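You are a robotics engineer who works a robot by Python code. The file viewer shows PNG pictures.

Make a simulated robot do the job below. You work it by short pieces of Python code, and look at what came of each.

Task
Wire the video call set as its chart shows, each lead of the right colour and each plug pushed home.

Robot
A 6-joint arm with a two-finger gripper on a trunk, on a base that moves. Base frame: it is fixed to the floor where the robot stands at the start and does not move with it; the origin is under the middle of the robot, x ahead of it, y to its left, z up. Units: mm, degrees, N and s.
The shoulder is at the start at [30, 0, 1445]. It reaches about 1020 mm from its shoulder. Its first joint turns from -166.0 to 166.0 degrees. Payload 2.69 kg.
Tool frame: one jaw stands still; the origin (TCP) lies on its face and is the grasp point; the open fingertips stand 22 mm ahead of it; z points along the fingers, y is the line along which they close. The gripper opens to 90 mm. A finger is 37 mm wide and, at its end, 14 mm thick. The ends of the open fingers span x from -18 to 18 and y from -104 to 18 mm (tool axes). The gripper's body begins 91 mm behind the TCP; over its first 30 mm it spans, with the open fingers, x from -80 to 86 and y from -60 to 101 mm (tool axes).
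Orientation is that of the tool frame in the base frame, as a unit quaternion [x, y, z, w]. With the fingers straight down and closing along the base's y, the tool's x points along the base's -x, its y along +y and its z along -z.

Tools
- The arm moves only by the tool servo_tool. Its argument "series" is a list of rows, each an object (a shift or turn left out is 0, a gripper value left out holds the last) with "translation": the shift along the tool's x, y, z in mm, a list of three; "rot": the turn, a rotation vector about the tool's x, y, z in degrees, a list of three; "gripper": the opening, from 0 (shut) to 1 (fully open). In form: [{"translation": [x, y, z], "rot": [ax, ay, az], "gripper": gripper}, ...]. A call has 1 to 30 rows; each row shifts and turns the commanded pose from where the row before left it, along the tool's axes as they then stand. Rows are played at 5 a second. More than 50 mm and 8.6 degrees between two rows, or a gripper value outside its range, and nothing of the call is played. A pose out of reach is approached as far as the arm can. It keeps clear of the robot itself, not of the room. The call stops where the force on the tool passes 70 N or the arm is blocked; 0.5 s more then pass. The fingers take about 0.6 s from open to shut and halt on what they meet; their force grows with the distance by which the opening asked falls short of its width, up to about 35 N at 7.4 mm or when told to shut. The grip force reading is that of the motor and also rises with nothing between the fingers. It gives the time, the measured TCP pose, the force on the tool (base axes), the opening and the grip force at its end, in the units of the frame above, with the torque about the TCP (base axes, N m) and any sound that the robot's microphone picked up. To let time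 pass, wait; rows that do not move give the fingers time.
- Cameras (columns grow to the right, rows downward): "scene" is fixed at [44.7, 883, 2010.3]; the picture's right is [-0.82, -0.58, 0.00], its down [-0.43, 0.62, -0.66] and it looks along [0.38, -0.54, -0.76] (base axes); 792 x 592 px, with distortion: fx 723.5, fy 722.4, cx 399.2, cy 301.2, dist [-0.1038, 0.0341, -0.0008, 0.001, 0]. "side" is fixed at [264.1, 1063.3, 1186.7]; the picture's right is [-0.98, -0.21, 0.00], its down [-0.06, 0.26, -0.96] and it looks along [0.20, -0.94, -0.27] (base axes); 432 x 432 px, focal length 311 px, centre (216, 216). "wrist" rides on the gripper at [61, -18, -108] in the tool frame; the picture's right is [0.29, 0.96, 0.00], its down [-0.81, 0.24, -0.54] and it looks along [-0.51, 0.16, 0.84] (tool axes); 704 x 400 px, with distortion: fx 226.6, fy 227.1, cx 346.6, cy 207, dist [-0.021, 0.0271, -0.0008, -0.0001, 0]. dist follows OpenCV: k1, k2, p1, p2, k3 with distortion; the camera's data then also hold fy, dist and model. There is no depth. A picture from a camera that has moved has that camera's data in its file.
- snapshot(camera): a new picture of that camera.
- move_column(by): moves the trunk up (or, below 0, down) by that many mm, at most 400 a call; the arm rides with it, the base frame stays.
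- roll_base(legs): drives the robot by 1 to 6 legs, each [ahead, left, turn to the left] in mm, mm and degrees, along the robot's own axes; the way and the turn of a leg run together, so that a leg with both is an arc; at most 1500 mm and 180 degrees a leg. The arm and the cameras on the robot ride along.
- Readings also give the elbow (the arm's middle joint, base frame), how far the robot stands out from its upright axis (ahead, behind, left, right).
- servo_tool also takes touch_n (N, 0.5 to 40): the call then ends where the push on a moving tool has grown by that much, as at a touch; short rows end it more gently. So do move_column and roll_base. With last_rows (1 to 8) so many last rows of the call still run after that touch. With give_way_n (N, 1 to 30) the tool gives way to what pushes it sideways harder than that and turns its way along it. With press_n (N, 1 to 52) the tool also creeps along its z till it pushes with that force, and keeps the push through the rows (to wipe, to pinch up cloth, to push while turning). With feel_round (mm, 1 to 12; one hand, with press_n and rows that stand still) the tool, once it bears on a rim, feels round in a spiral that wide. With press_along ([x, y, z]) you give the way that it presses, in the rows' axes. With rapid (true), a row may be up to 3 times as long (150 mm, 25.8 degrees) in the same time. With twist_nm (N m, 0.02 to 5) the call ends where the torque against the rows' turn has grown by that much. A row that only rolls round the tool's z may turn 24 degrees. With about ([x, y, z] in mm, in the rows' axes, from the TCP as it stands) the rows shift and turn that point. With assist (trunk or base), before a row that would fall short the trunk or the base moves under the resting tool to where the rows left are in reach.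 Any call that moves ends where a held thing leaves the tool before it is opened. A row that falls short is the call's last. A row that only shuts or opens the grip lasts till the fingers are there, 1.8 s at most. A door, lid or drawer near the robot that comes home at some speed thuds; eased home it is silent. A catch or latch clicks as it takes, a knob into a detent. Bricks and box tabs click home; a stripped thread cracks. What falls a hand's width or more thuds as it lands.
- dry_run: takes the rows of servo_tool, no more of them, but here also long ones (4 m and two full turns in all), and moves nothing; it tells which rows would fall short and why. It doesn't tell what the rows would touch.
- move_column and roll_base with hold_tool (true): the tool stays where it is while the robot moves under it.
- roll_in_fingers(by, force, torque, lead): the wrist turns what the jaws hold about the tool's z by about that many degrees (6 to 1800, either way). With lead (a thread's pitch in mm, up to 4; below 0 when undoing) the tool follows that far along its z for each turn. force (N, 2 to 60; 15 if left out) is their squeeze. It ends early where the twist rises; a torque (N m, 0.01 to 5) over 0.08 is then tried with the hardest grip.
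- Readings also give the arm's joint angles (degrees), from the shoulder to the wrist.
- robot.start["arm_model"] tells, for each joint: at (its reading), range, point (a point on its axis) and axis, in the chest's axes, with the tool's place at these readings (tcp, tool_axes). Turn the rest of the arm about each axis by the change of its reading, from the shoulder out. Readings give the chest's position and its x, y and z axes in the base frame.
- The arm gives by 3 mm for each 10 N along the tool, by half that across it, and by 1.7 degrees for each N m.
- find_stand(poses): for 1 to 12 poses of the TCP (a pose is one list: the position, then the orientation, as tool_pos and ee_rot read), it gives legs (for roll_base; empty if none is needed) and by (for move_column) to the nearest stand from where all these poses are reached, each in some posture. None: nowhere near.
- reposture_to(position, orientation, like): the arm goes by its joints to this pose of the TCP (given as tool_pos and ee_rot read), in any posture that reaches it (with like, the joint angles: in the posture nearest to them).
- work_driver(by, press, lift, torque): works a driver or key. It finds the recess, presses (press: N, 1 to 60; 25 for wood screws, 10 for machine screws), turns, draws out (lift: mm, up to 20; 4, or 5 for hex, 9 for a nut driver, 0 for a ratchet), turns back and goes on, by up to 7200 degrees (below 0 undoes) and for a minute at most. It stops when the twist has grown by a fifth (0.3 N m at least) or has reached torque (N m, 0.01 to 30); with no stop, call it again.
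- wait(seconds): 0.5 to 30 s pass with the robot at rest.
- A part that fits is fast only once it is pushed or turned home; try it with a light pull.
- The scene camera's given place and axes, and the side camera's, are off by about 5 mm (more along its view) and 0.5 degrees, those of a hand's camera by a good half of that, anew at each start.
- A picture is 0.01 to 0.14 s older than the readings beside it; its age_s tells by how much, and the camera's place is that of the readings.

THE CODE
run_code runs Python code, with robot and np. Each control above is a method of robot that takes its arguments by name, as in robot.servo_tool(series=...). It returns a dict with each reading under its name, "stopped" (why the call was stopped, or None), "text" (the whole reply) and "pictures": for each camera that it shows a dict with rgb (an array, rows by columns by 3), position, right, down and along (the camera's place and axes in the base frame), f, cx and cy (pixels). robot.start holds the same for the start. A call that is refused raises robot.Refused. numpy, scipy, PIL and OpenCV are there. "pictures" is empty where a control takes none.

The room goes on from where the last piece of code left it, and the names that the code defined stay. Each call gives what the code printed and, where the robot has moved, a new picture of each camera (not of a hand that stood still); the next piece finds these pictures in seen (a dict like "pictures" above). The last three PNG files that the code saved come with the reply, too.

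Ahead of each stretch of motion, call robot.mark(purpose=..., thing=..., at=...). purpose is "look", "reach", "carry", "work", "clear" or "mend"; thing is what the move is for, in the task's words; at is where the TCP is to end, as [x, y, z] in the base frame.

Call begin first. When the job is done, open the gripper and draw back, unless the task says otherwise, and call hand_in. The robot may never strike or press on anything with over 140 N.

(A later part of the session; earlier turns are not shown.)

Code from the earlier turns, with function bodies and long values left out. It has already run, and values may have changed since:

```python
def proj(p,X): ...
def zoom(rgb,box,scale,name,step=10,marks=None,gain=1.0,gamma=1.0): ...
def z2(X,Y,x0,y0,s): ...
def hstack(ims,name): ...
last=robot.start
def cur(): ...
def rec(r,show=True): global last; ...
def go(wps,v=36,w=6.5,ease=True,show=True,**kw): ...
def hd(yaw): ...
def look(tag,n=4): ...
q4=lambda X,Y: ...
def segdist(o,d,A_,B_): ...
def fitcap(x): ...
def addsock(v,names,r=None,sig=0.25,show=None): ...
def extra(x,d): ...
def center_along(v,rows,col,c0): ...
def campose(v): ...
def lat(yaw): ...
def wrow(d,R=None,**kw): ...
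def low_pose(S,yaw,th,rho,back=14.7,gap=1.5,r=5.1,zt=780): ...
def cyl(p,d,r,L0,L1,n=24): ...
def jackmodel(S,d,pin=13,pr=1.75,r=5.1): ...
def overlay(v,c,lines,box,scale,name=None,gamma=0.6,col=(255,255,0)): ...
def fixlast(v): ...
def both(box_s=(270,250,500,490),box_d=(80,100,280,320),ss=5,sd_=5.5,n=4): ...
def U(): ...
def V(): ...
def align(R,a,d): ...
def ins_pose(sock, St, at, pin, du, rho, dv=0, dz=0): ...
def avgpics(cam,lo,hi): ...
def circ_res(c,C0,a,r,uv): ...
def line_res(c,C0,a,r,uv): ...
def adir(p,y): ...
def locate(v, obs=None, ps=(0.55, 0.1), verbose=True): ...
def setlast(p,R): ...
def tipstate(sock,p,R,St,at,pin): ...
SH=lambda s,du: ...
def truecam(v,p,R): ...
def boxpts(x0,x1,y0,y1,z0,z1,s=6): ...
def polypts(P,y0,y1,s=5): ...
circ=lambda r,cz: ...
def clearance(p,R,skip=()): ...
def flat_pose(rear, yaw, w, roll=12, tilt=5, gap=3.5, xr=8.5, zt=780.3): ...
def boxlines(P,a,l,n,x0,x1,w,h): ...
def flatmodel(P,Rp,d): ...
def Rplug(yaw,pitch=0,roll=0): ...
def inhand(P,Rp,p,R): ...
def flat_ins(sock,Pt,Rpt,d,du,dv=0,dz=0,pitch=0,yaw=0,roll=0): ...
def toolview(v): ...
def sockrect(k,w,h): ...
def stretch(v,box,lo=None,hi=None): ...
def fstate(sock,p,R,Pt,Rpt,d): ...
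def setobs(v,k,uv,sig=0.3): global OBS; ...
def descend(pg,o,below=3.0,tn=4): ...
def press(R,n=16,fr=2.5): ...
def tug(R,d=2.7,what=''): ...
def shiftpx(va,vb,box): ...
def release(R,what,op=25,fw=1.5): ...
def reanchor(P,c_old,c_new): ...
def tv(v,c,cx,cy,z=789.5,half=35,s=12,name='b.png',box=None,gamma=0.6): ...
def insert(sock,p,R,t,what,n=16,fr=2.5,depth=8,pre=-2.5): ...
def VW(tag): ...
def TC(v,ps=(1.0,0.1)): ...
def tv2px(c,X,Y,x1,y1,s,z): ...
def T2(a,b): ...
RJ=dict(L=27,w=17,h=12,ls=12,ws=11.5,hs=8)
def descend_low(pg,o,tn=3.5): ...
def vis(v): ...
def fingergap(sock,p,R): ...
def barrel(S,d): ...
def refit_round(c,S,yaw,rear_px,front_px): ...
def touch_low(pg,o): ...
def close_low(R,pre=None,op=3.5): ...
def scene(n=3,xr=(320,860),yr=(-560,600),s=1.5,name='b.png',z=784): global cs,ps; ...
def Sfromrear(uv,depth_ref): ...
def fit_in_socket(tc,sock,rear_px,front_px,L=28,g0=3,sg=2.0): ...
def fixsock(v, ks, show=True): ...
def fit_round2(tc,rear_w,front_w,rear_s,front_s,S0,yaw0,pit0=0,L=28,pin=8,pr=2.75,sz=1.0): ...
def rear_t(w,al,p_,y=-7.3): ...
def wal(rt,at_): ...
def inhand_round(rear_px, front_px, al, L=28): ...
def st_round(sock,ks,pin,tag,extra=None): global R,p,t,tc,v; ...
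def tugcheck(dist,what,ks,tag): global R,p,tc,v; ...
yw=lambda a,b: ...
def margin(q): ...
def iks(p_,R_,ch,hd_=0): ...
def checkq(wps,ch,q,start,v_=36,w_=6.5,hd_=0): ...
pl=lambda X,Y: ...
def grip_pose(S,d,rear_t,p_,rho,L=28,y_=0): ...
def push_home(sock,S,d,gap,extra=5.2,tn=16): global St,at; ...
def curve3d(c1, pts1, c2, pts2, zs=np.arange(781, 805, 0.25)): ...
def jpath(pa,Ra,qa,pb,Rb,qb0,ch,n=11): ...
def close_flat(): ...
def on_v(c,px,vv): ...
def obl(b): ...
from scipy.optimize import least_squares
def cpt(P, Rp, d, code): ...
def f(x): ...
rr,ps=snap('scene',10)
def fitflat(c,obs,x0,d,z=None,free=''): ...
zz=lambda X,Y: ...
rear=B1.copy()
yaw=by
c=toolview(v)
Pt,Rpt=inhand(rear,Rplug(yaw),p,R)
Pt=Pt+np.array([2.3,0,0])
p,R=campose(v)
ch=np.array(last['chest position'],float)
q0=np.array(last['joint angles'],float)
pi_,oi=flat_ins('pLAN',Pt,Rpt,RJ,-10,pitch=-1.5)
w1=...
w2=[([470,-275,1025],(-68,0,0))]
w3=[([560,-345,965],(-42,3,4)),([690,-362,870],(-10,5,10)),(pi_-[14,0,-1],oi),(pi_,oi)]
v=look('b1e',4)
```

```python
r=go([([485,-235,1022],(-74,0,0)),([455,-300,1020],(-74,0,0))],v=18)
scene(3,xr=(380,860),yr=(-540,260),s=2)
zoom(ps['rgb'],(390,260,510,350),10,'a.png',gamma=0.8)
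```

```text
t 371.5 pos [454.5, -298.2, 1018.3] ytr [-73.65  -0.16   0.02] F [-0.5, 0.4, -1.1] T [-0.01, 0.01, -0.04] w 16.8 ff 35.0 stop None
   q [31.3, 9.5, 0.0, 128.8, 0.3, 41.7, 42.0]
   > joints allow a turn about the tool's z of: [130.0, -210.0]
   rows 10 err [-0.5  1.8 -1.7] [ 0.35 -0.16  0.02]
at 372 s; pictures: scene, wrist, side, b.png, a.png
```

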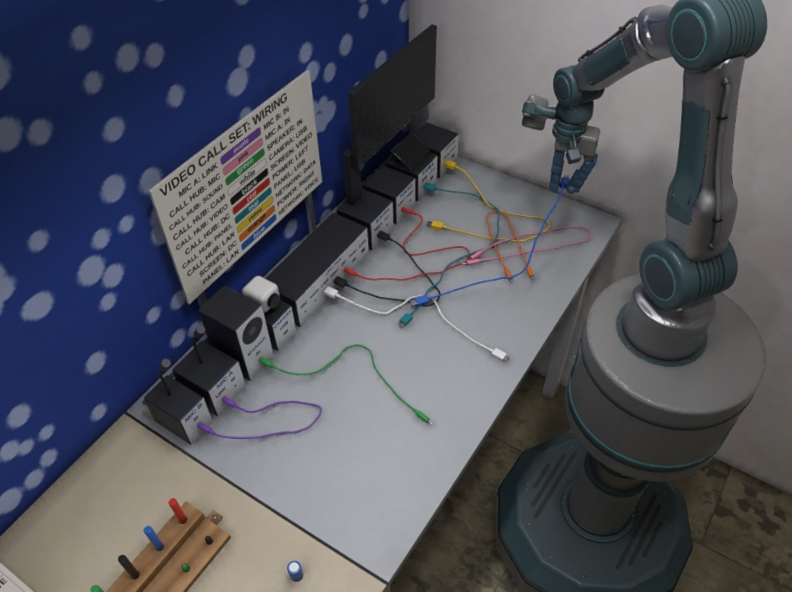

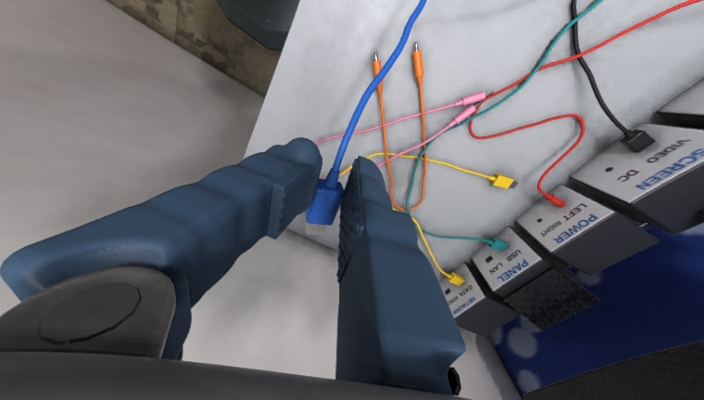

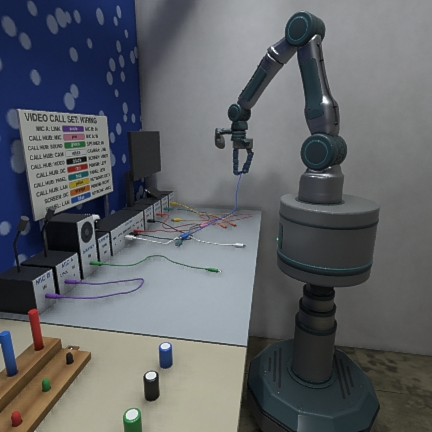

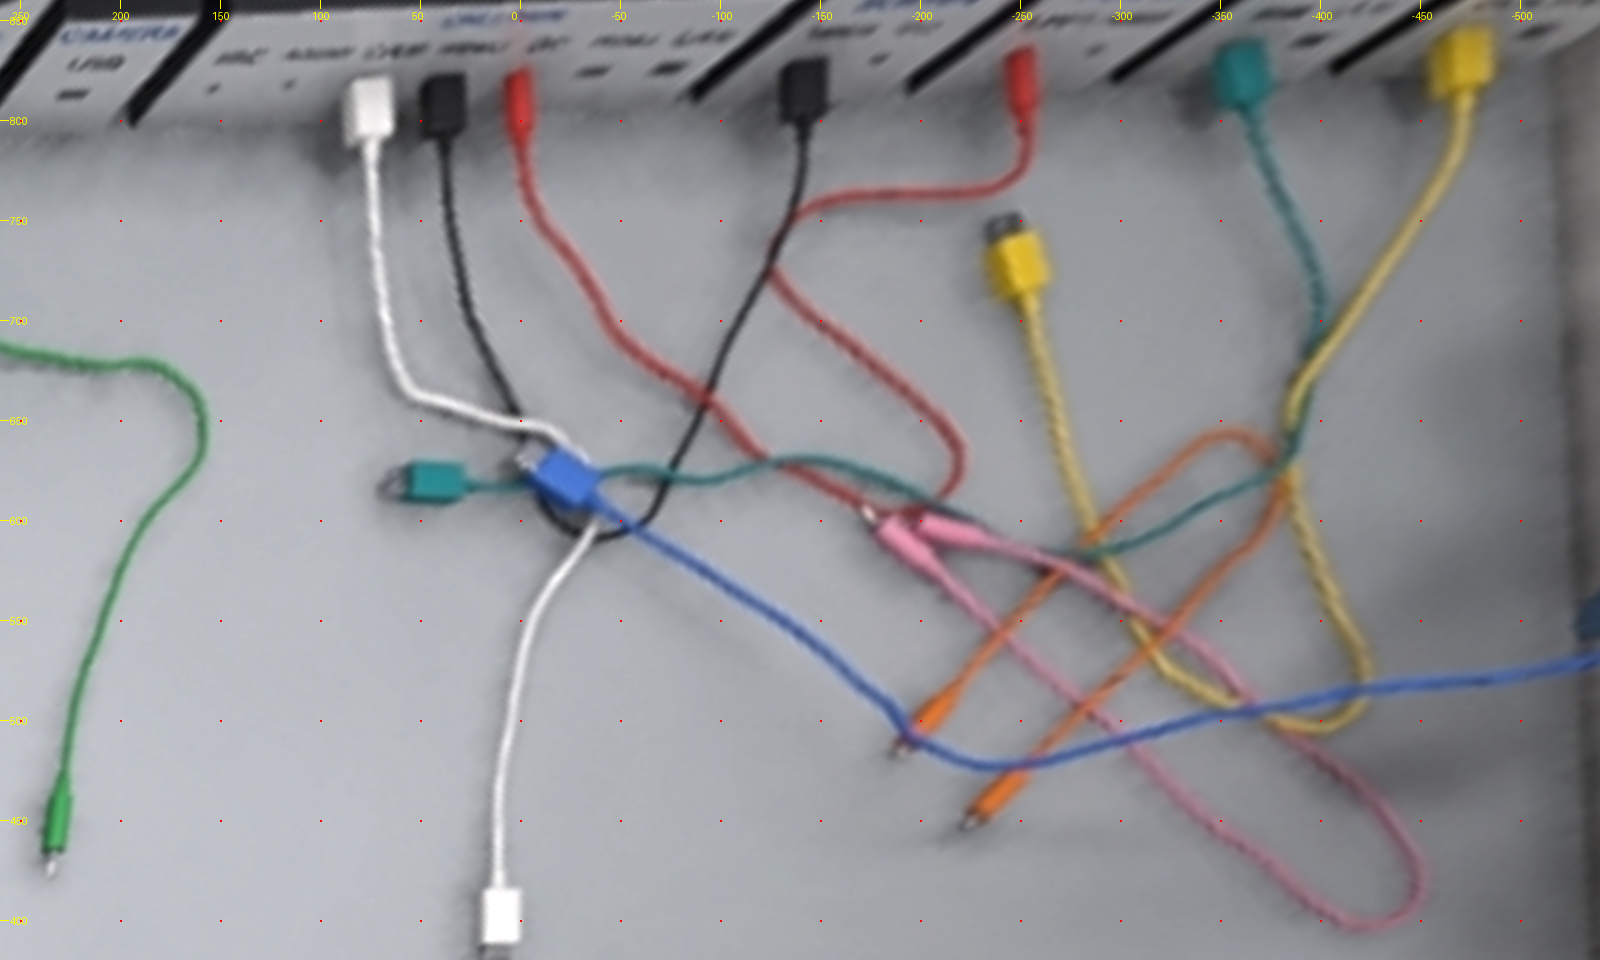

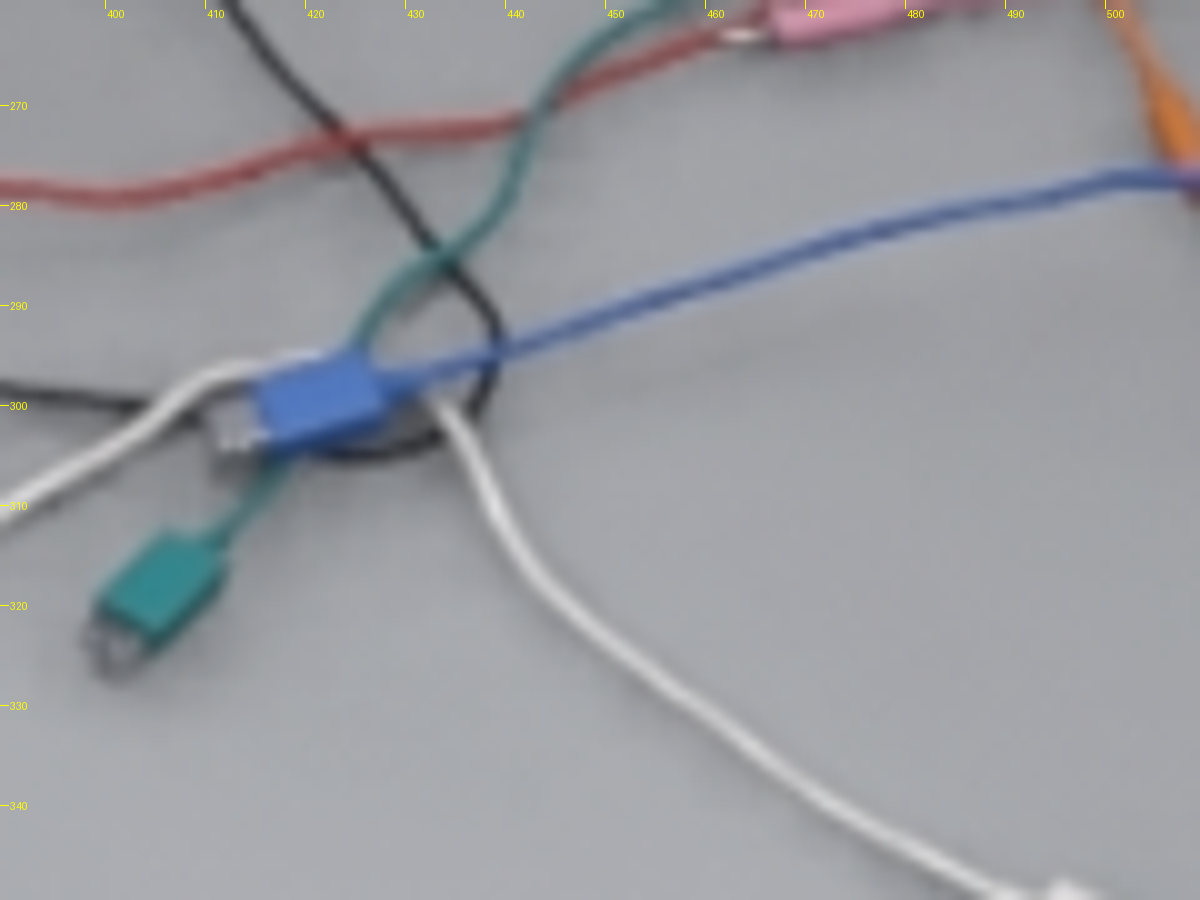

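```python
p,R=cur(); ch=np.array(last['chest position'],float); q0=np.array(last['joint angles'],float)
w=[([440,-350,1015],(-74,0,0)),([440,-405,1005],(-72,0,0))]
q=checkq(w,ch,q0,(p,R),v_=36)
r=go(w,v=16)
scene(3,xr=(380,860),yr=(-540,260),s=2)
zoom(ps['rgb'],(390,260,510,350),10,'a.png',gamma=0.8)
```

```text
0 [ 450. -309. 1018.  -74.   -0.    0.] [ 32.  10.   0. 129.   0.  42.  41.] 0.0 (np.float64(171.9), 'grey', 'wall')
1 [ 442. -332. 1017.  -74.   -0.    0.] [ 36.  10.   0. 128.   0.  42.  38.] 0.0 (np.float64(149.3), 'grey', 'wall')
2 [ 440. -356. 1014.  -74.    0.    0.] [ 39.  12.   0. 126.   0.  42.  35.] 0.0 (np.float64(125.5), 'grey', 'wall')
3 [ 440. -380. 1010.  -73.    0.    0.] [ 41.  14.   0. 123.   0.  42.  32.] 0.0 (np.float64(102.5), 'grey', 'wall')
4 [ 440. -398. 1007.  -72.    0.    0.] [ 43.  16.   0. 122.   0.  42.  29.] 0.0 (np.float64(86.0), 'grey', 'wall')
5 [ 440. -405. 1005.  -72.    0.    0.] [ 44.  17.   0. 121.   0.  42.  28.] 0.0 (np.float64(79.5), 'grey', 'wall')
t 374.2 pos [440.8, -405.7, 1005.4] ytr [-72.02   0.16  -0.03] F [-0.3, -0.1, -0.3] T [-0.04, 0.02, 0.03] w 16.8 ff 34.7 stop None
   q [44.1, 16.9, 0.0, 120.4, 0.0, 42.5, 27.9]
   > joints allow a turn about the tool's z of: [140.0, -200.0]
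   rows 9 err [ 0.8 -0.7  0.4] [-0.02  0.16 -0.03]
at 374 s; pictures: scene, wrist, side, b.png, a.png
```

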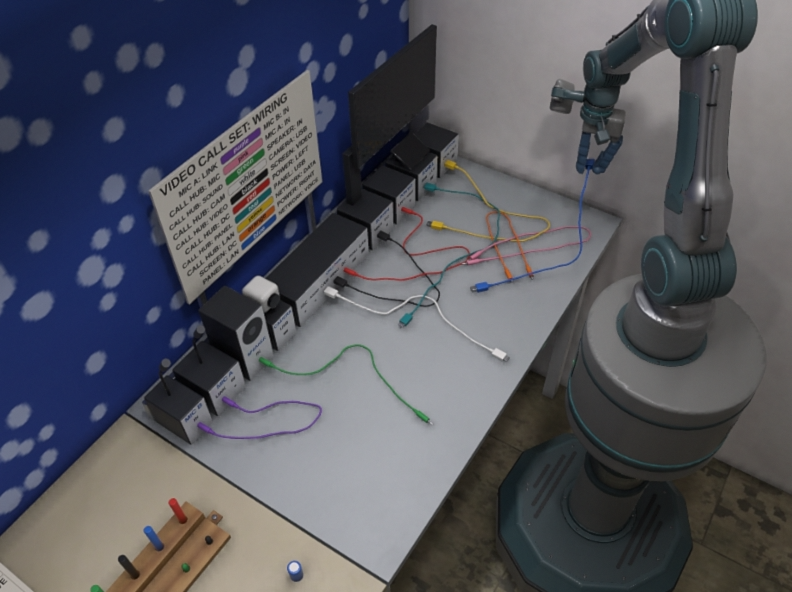

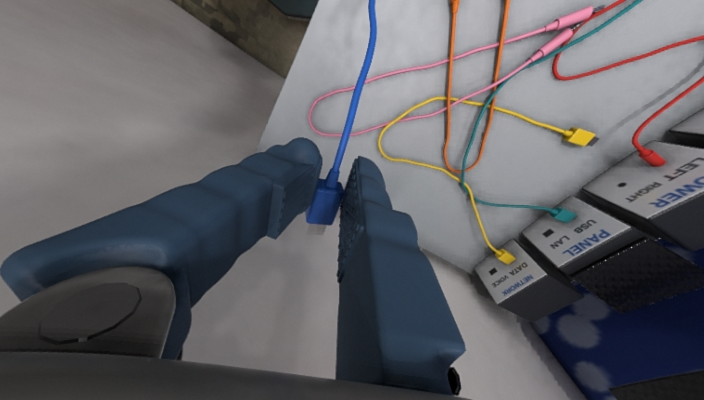

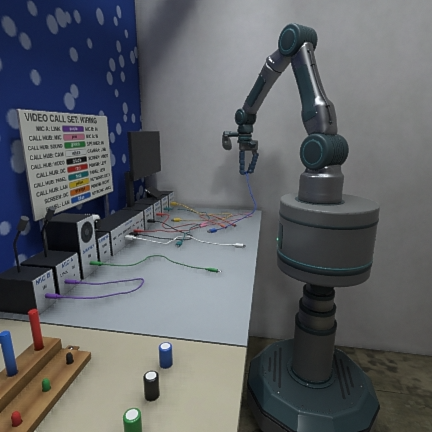

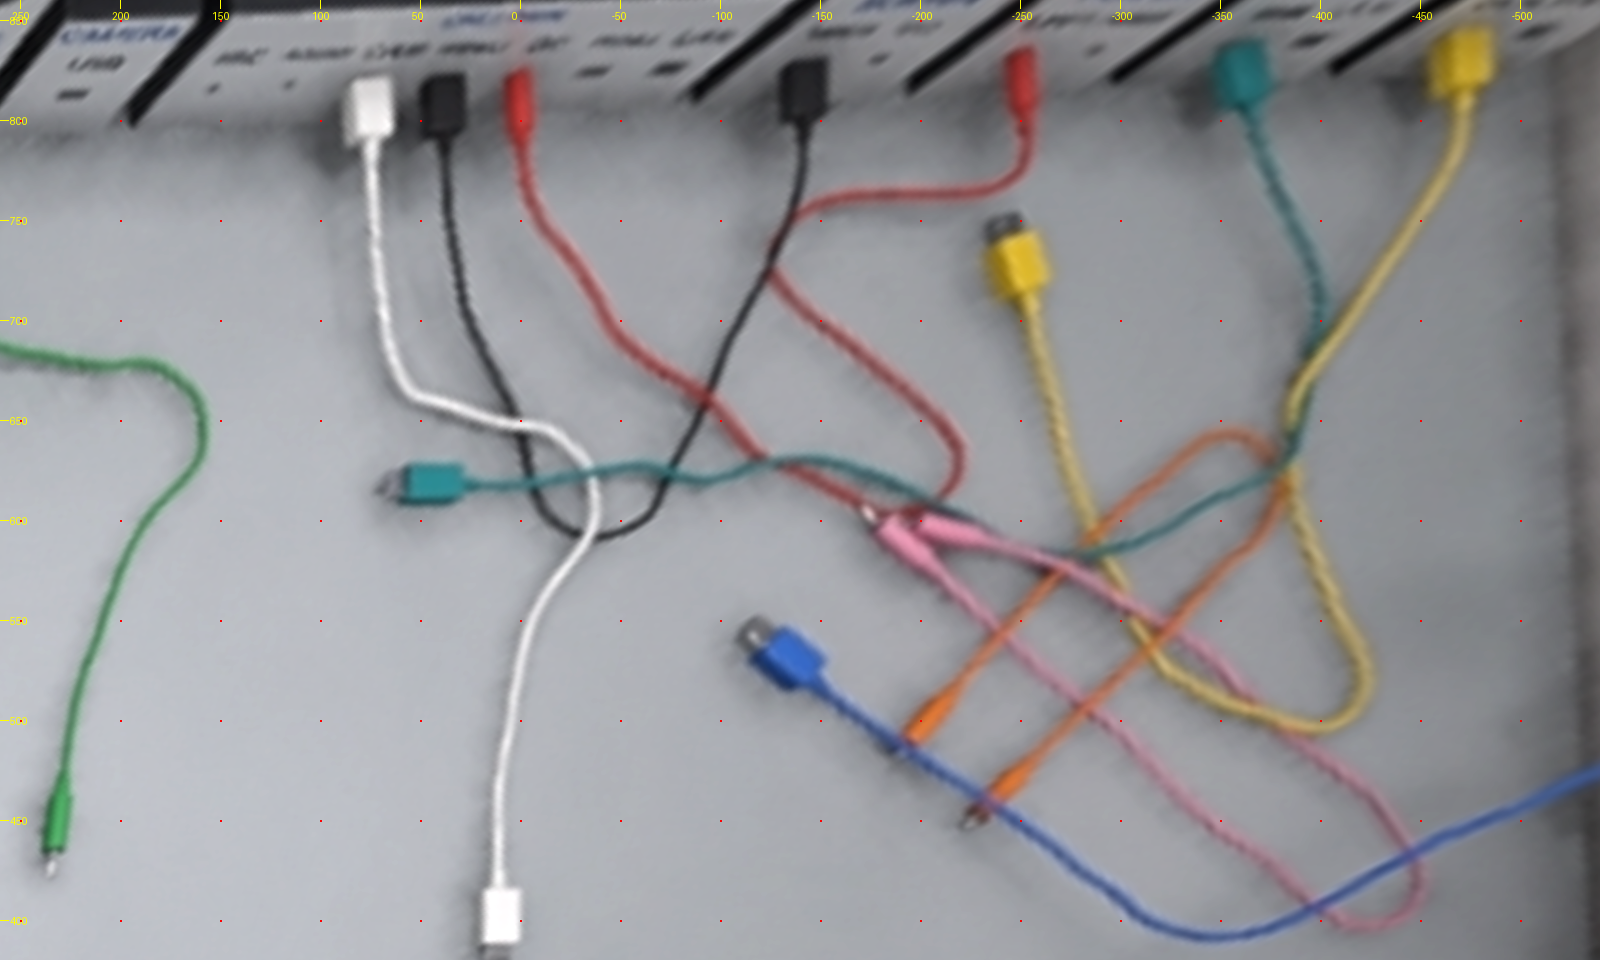

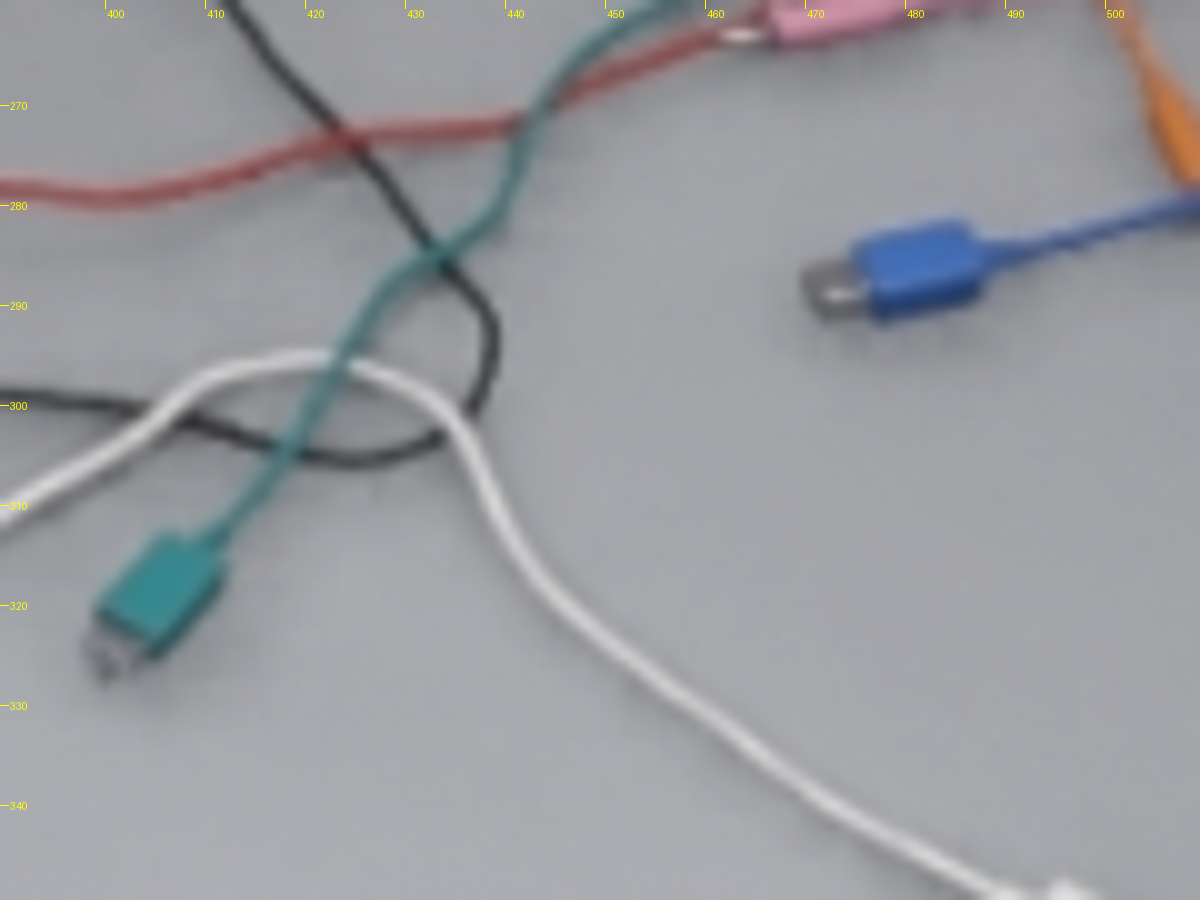

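```python
v=look('b1f',10); c=toolview(v)
vs_=stretch(v,(300,205,335,240))
hstack([overlay(v,c,flatmodel(Pt,Rpt,RJ),(295,165,355,245),13,gamma=0.7),overlay(vs_,c,[],(295,165,355,245),13,gamma=1)],'a.png')
```

```text
at 374 s; pictures: a.png
```

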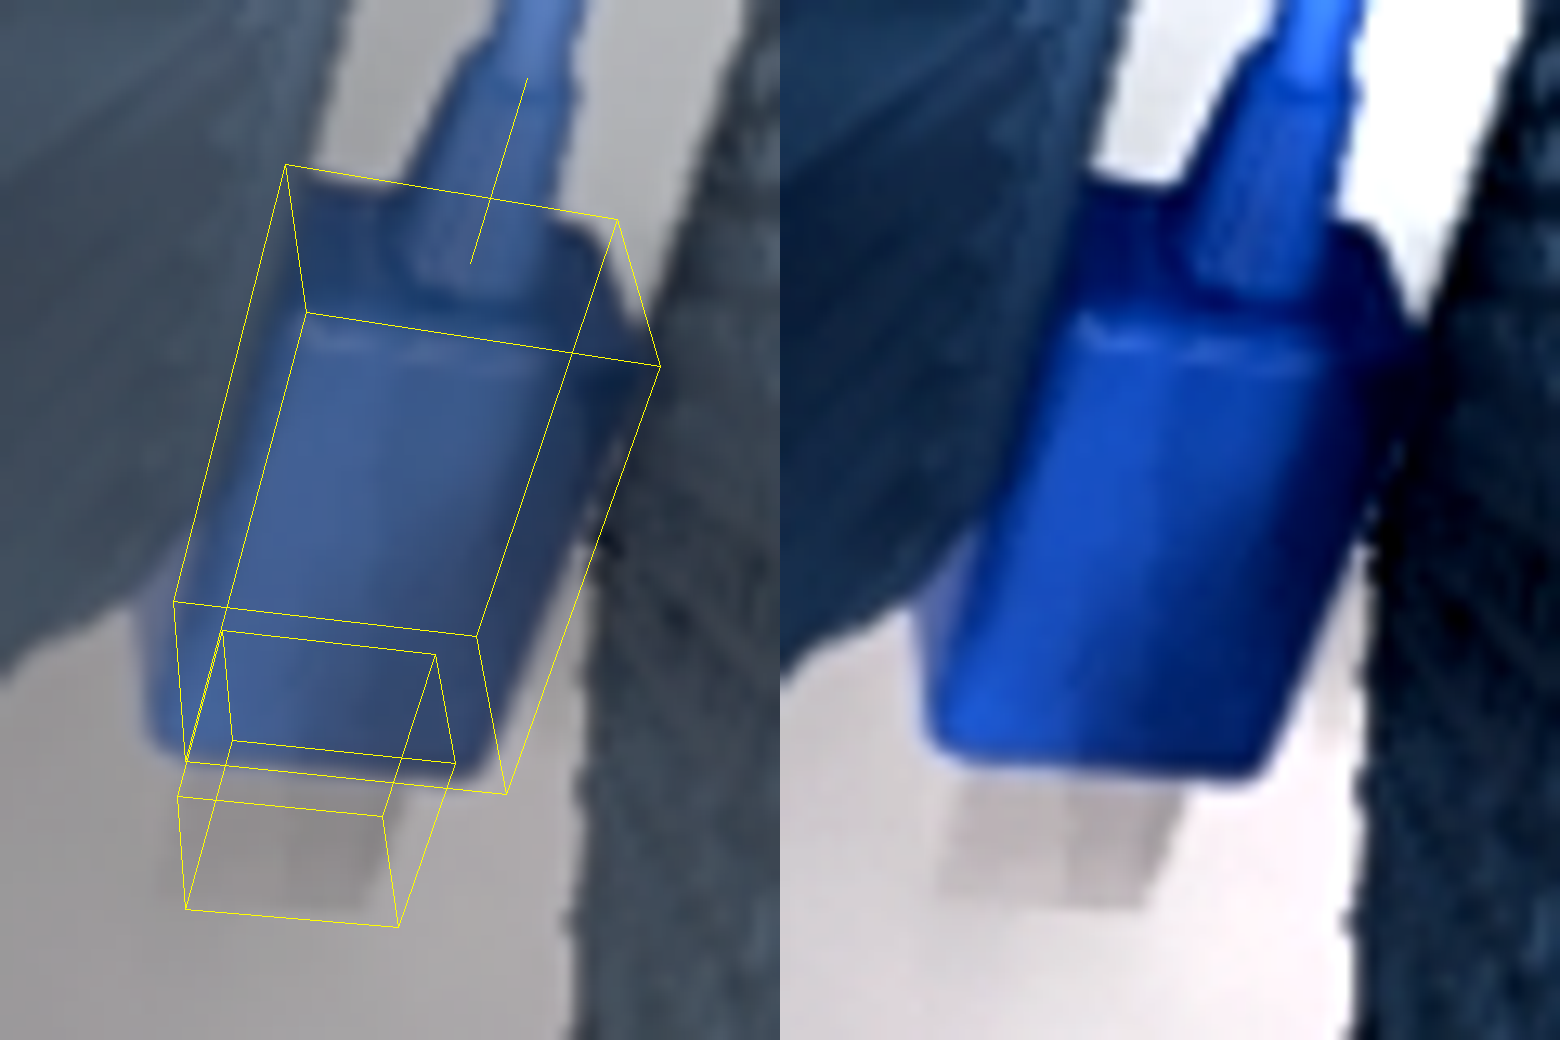

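```python
def fit_hand(c,obs,Pt,Rpt,d,sg=(2,2,0.6,4,2,2.5),spx=0.5):
    def mk(x): return Pt+Rpt@x[:3],Rpt@Rplug(*x[3:])
    def f(x):
        P,Rp=mk(x); return np.r_[np.ravel([proj(c,cpt(P,Rp,d,cd_))-px for cd_,px in obs])/spx,x/np.array(sg)]
    s=least_squares(f,np.zeros(6)); print('d',s.x.round(2),'res',(s.fun[:-6]*spx).round(1)); return mk(s.x)
zz=lambda X,Y:z2(X,Y,295,165,13)
obs=[(('b',0,1,-1),zz(597,226)),(('b',0,-1,1),zz(290,322)),(('b',0,1,1),zz(640,370)),(('b',1,-1,1),zz(148,760)),(('b',1,1,1),zz(478,786)),(('b',1,-1,-1),zz(130,605)),(('s',1,-1,1),zz(153,902)),(('s',1,1,1),zz(364,914))]
Pt,Rpt=fit_hand(c,obs,Pt,Rpt,RJ); print(Pt)
overlay(v,c,flatmodel(Pt,Rpt,RJ),(295,165,355,245),13,'a.png',gamma=0.7)
p,R=cur(); ch=np.array(last['chest position'],float); q0=np.array(last['joint angles'],float)
pi_,oi=flat_ins('pLAN',Pt,Rpt,RJ,-10,pitch=-1.5); print(pi_,oi)
w3=[([540,-398,985],(-48,2,3)),([680,-368,895],(-8,5,9)),(pi_-[16,0,-2],oi),(pi_,oi)]
q=checkq(w3,ch,q0,(p,R),v_=32)
```

```text
d [ 0.42 -0.93 -0.02 -1.46  1.07 -2.14] res [-0.5 -0.4  0.  -0.1 -0.   0.2  0.6  0.1 -0.3  0.3  0.6 -0.7 -0.2  0.1 -0.1  0.4]
[ -3.33 -10.92  15.28]
[ 764.92 -358.23  830.53] [ 4.84  6.7  13.96]
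0 [ 454. -405. 1004.  -69.    0.    0.] [ 43.  18.   0. 120.   0.  42.  26.] 0.0 (np.float64(78.4), 'wrist', 'wall')
1 [ 479. -404. 1000.  -63.    1.    1.] [ 41.  20.   0. 117.   1.  42.  22.] 0.0 (np.float64(75.3), 'wrist', 'wall')
2 [ 504. -402.  995.  -57.    1.    2.] [ 39.  22.   0. 115.   2.  41.  17.] 0.0 (np.float64(72.7), 'wrist', 'wall')
3 [ 528. -399.  989.  -51.    2.    3.] [ 37.  24.   0. 112.   3.  41.  12.] 0.0 (np.float64(70.3), 'wrist', 'wall')
4 [ 550. -397.  981.  -45.    2.    3.] [ 36.  27.   0. 109.   5.  41.   6.] 0.0 (np.float64(68.4), 'wrist', 'wall')
5 [ 571. -393.  972.  -39.    3.    4.] [ 35.  29.   0. 107.   6.  41.   0.] 0.0 (np.float64(67.5), 'wrist', 'wall')
6 [ 591. -389.  961.  -33.    3.    5.] [ 34.  32.   0. 105.   7.  41.  -6.] 0.0 (np.float64(67.5), 'wrist', 'wall')
7 [ 610. -384.  949.  -27.    3.    6.] [ 33.  34.   0. 102.   9.  41. -12.] 0.0 (np.float64(68.2), 'wrist', 'wall')
8 [ 630. -379.  934.  -21.    4.    6.] [ 32.  37.   0.  99.  11.  41. -18.] 0.0 (np.float64(69.2), 'wrist', 'wall')
9 [ 650. -374.  918.  -15.    4.    7.] [ 31.  41.   0.  96.  13.  42. -24.] 0.0 (np.float64(69.5), 'wrist', 'wall')
10 [ 673. -369.  901.  -10.    5.    9.] [ 30.  45.   0.  91.  14.  43. -30.] 0.0 (np.float64(68.9), 'wrist', 'wall')
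11 [ 695. -365.  881.   -4.    5.   10.] [ 29.  49.   0.  87.  16.  45. -36.] 0.0 (np.float64(65.3), 'wrist', 'wall')
12 [ 714. -362.  858.    1.    6.   12.] [ 29.  54.   0.  81.  19.  47. -41.] 0.0 (np.float64(58.5), 'wrist', 'wall')
13 [ 735. -359.  838.    4.    7.   14.] [ 28.  58.   0.  75.  20.  50. -45.] 0.0 (np.float64(51.2), 'wrist', 'wall')
14 [ 756. -358.  831.    5.    7.   14.] [ 27.  62.   0.  69.  20.  52. -44.] 0.0 (np.float64(45.5), 'finger', 'boxes')
15 [ 765. -358.  831.    5.    7.   14.] [ 27.  63.   0.  67.  19.  54. -43.] 0.0 (np.float64(36.6), 'finger', 'boxes')
at 374 s; pictures: a.png
```

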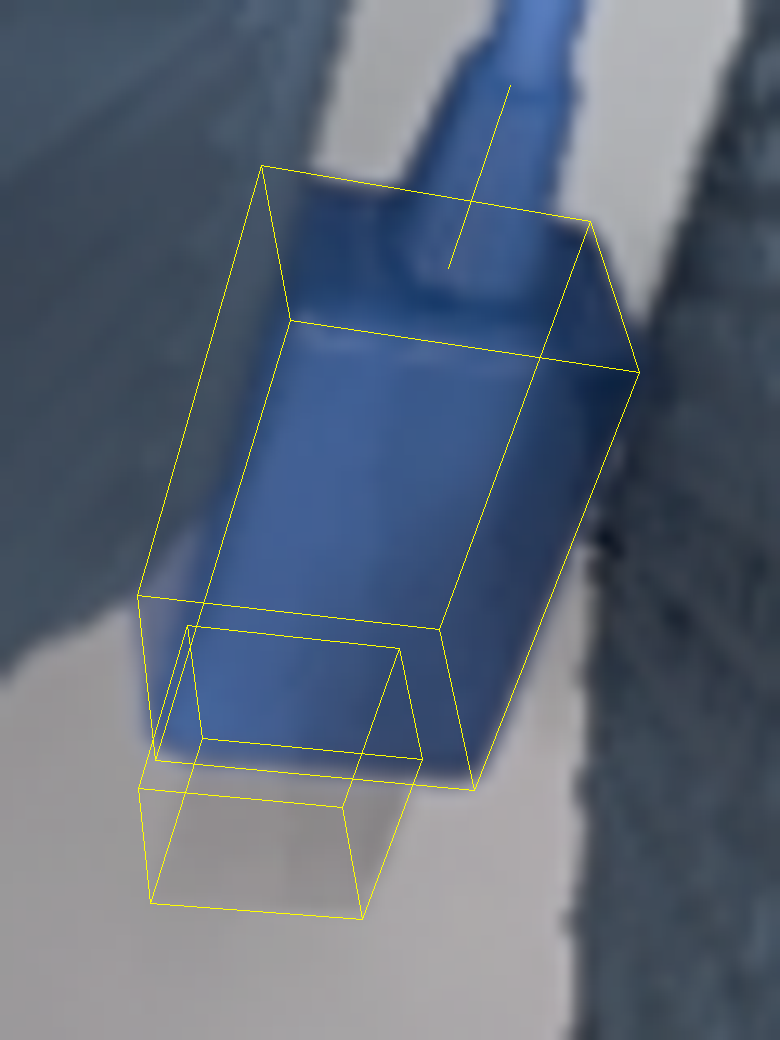

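```python
w3=[([540,-398,985],(-48,2,3)),([680,-370,900],(-8,5,9)),(pi_-[14,2,-8],oi),(pi_,oi)]
r=go(w3,v=32)
v=look('pLAN1',6); print(vis(v))
p,R,tc=fixsock(v,['pLAN','pR','sDC'])
t,e=fstate('pLAN',p,R,Pt,Rpt,RJ); print(t,e,p-cur()[0])
vs_=stretch(v,(295,215,335,255))
hstack([overlay(v,tc,flatmodel(p+R@Pt,R@Rpt,RJ)+sockrect('pLAN',12.5,9),(285,175,355,260),12,gamma=0.6),overlay(vs_,tc,[],(285,175,355,260),12,gamma=1)],'a.png')
scene(3,xr=(380,860),yr=(-540,260),s=2)
```

```text
t 377.8 pos [763.0, -358.9, 831.5] ytr [ 4.52  6.78 13.78] F [-0.9, -0.2, 0.0] T [0.01, 0.03, 0.01] w 16.8 ff 35.2 stop None
   q [27.3, 61.9, 0.0, 67.8, 19.2, 53.3, -43.1]
   > joints allow a turn about the tool's z of: [210.0, -130.0]
   rows 16 err [-1.92 -0.67  0.97] [-0.32  0.08 -0.18]
{'cam': [683, 266], 'hMIC': [658, 264], 'hSND': [643, 263], 'hCAM': [629, 261], 'hVID': [613, 260], 'hDC': [597, 259], 'hPAN': [580, 258], 'hLAN': [562, 256], 'sVID': [527, 254], 'sDC': [504, 252], 'pL': [457, 249], 'pR': [426, 247], 'pUSB': [357, 243], 'pLAN': [312, 240], 'DATA': [196, 233], 'VOICE': [118, 228]}
locate d [ 0.36  0.79 -0.27 -0.03 -0.    0.01] res [ 0.2  0.1 -0.2 -0.2] p [ 763.8  -358.98  830.94] [ 4.59  6.66 13.81]
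[('pLAN', [-0.0, -0.0]), ('pR', [-5.5, 3.2]), ('sDC', [0.1, 0.1])]
[-11.19  -0.93   0.4 ] [-0.23 -1.46 -0.15] [ 0.8  -0.08 -0.56]
at 378 s; pictures: scene, wrist, side, a.png, b.png
```

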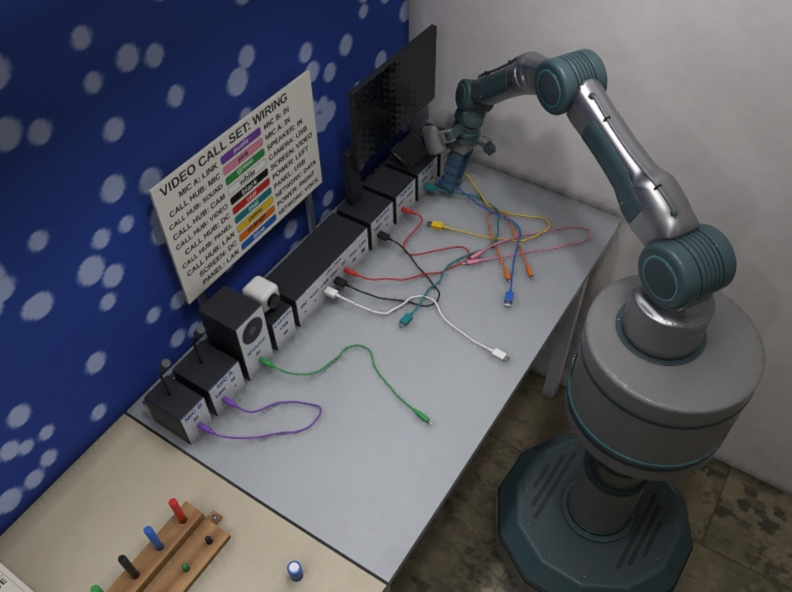

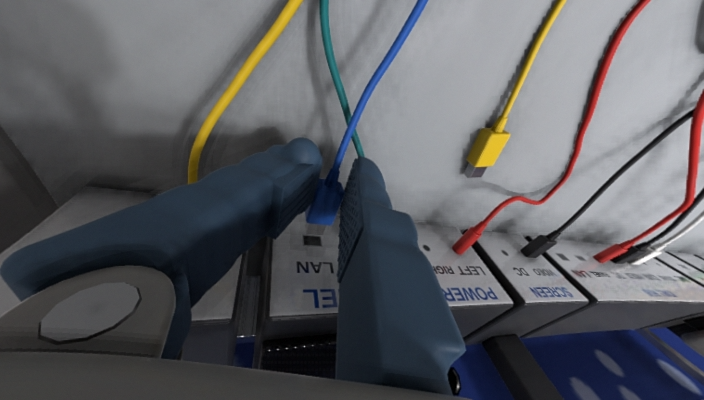

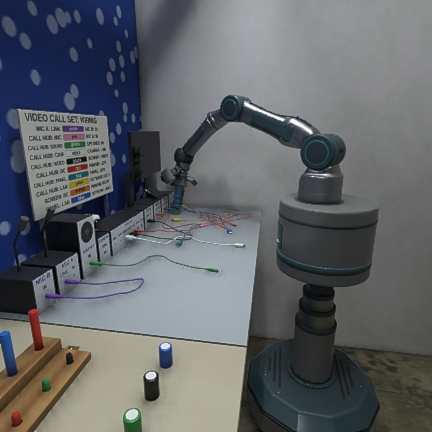

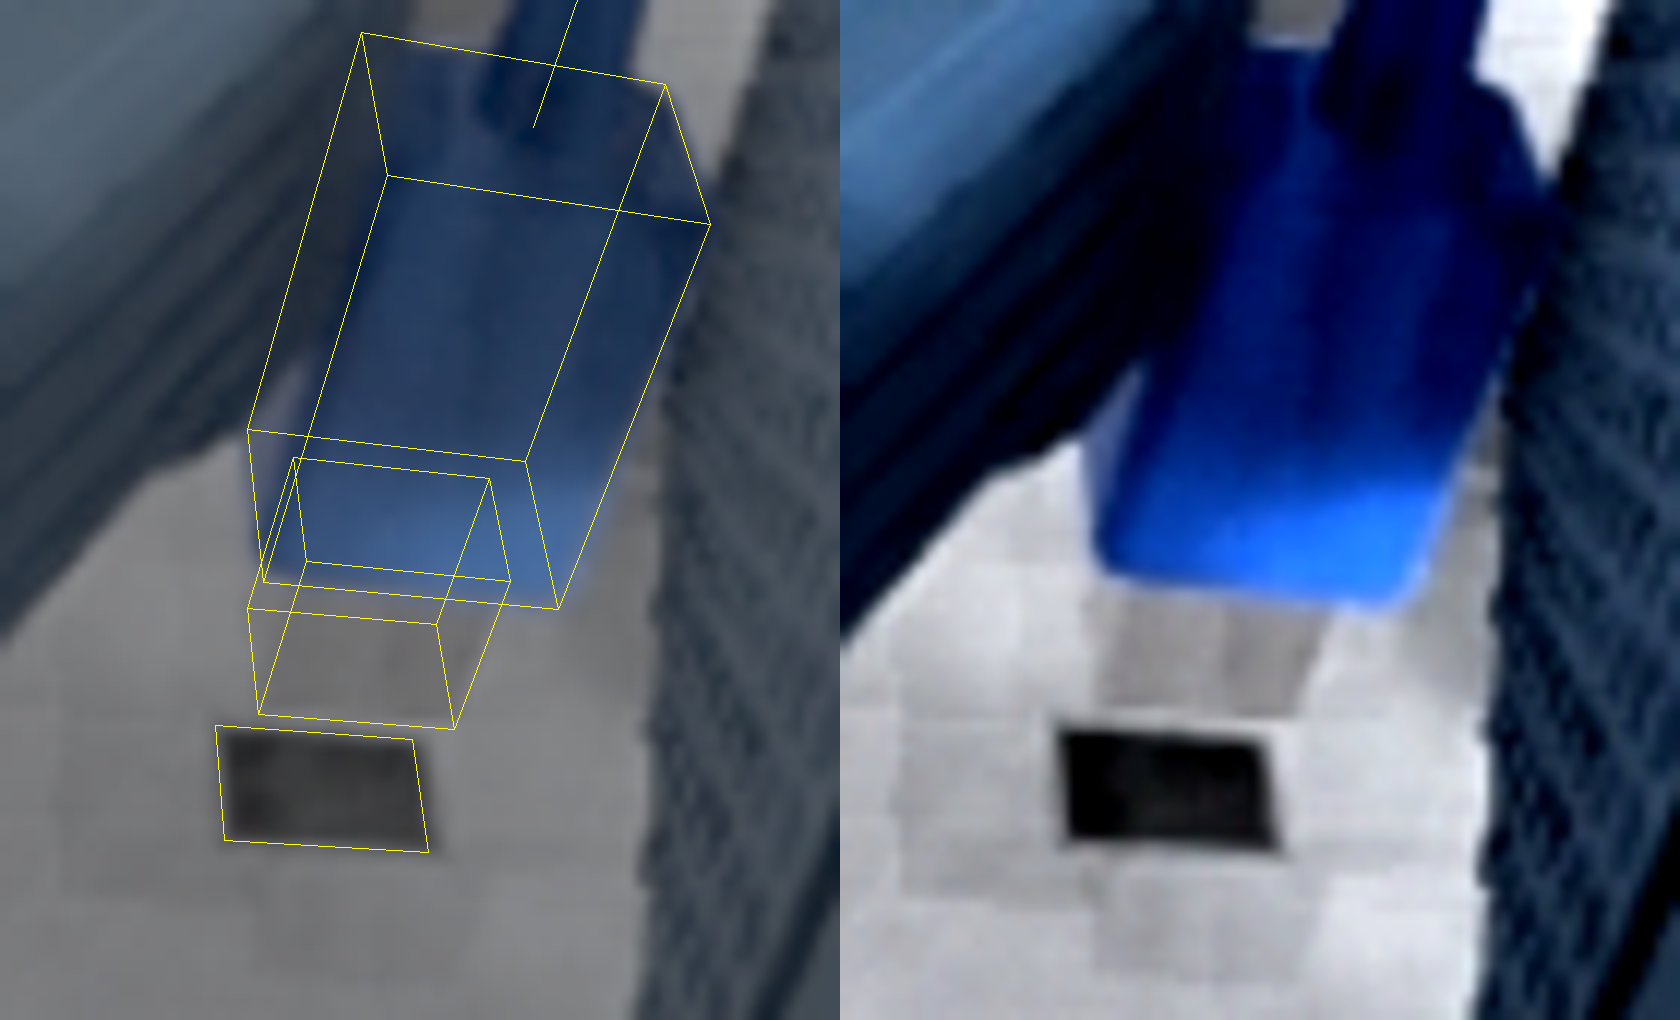

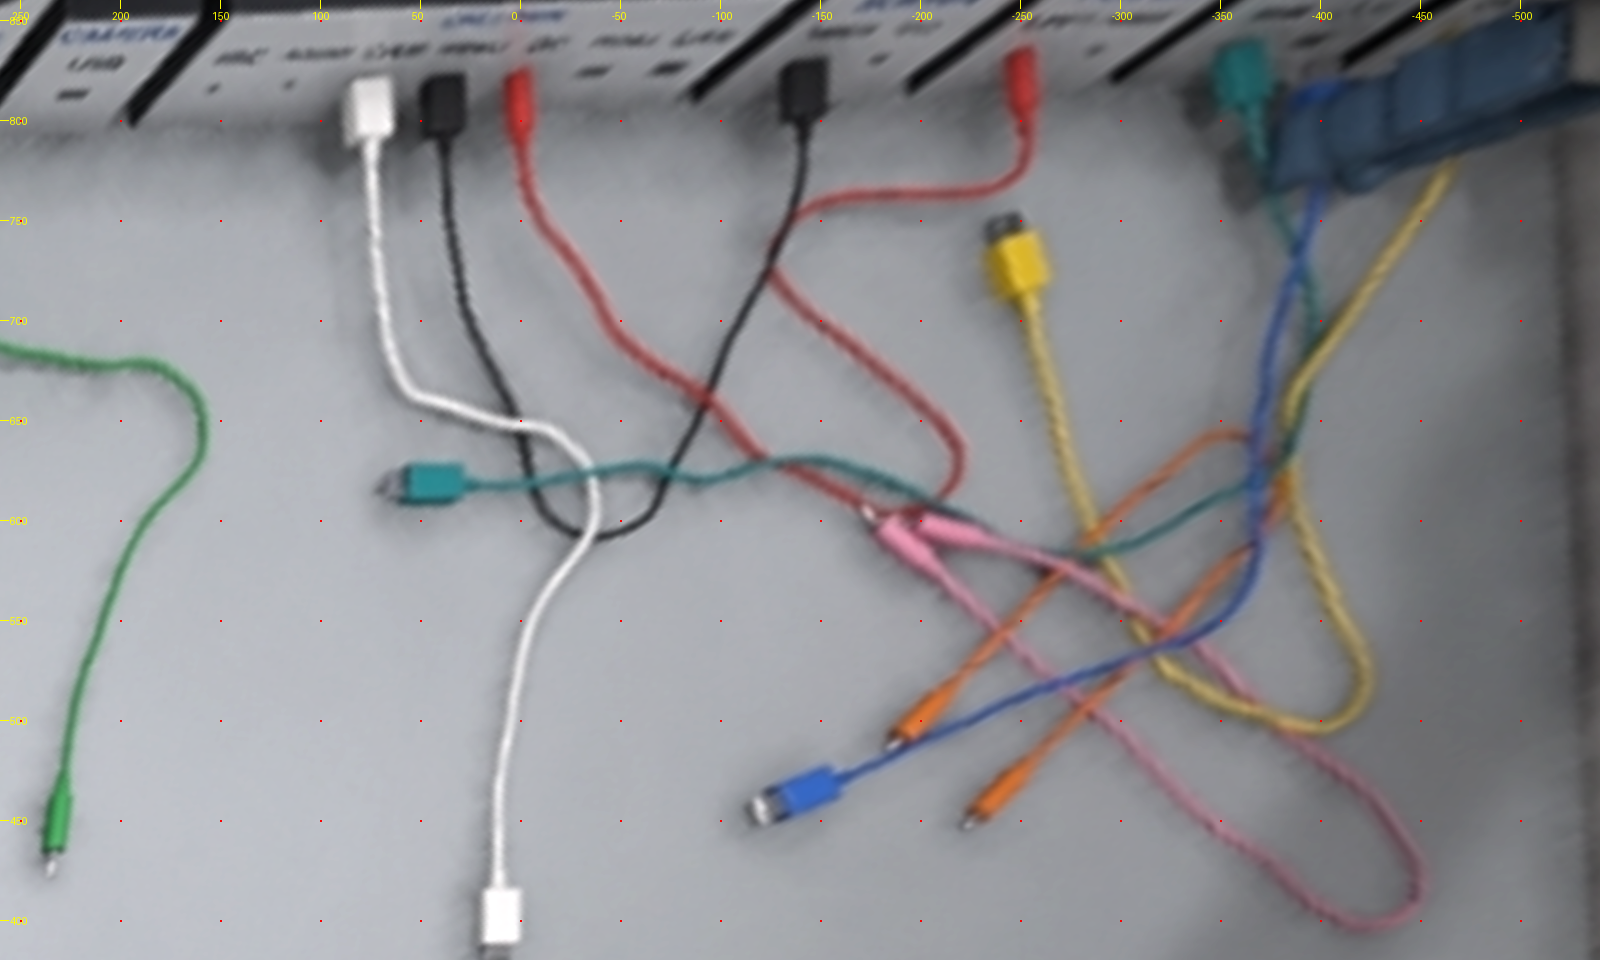

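```python
t[1]-=0.3
r=insert('pLAN',p,R,t,'blue plug into PANEL: LAN',depth=11.5)
v=look('pLAN2'); print(vis(v)); p,R,tc=fixsock(v,['sDC','hLAN','hPAN']); t,e=fstate('pLAN',p,R,Pt,Rpt,RJ); print(t,e)
overlay(v,tc,flatmodel(p+R@Pt,R@Rpt,RJ)+sockrect('pLAN',12.5,9.5),(280,160,370,250),10,'a.png',gamma=0.5)
```

```text
t 378.6 pos [772.7, -355.5, 829.5] ytr [ 4.62  6.68 13.77] F [-1.1, 0.4, -0.1] T [-0.02, 0.01, 0.03] w 16.8 ff 34.8 stop None
   q [26.8, 63.0, 0.0, 65.5, 18.9, 54.3, -42.2]
   > joints allow a turn about the tool's z of: [210.0, -130.0]
t 382.2 pos [785.6, -356.8, 830.9] ytr [ 4.12  5.14 14.43] F [-4.9, -0.6, 2.1] T [0.0, 0.0, 0.11] w 16.3 ff 35.0 stop stopped in row 10: it sank and bears again, or is held from two sides; the commanded pose is now the measured one
   q [26.2, 65.8, 0.0, 59.3, 17.6, 58.8, -39.4]
   > mean force: [-6.83, -0.22, 1.21]
   > joints allow a turn about the tool's z of: [210.0, -130.0]
   > the tool went since the first touch: [6.7, -0.1, 1.0]
   > stopped in row 10: it sank and bears again, or is held from two sides; the commanded pose is now the measured one
{'cam': [701, 256], 'hMIC': [675, 253], 'hSND': [661, 252], 'hCAM': [646, 250], 'hVID': [630, 249], 'hDC': [614, 247], 'hPAN': [596, 246], 'hLAN': [578, 244], 'sVID': [542, 241], 'sDC': [519, 239], 'pL': [470, 234], 'pR': [438, 231], 'pUSB': [366, 225], 'pLAN': [317, 220], 'DATA': [189, 209], 'VOICE': [99, 201]}
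locate d [ 0.64 -0.17  0.05 -0.01 -0.01 -0.03] res [-0.1  0.3 -0.  -0.2] p [ 785.81 -357.42  831.45] [ 4.06  5.16 14.25]
[('sDC', [0.0, -0.1]), ('hLAN', [-10.4, 3.5]), ('hPAN', [0.0, 0.1])]
[10.42 -0.33 -0.27] [-0.41  0.01  0.23]
at 382 s; pictures: scene, wrist, side, a.png
```

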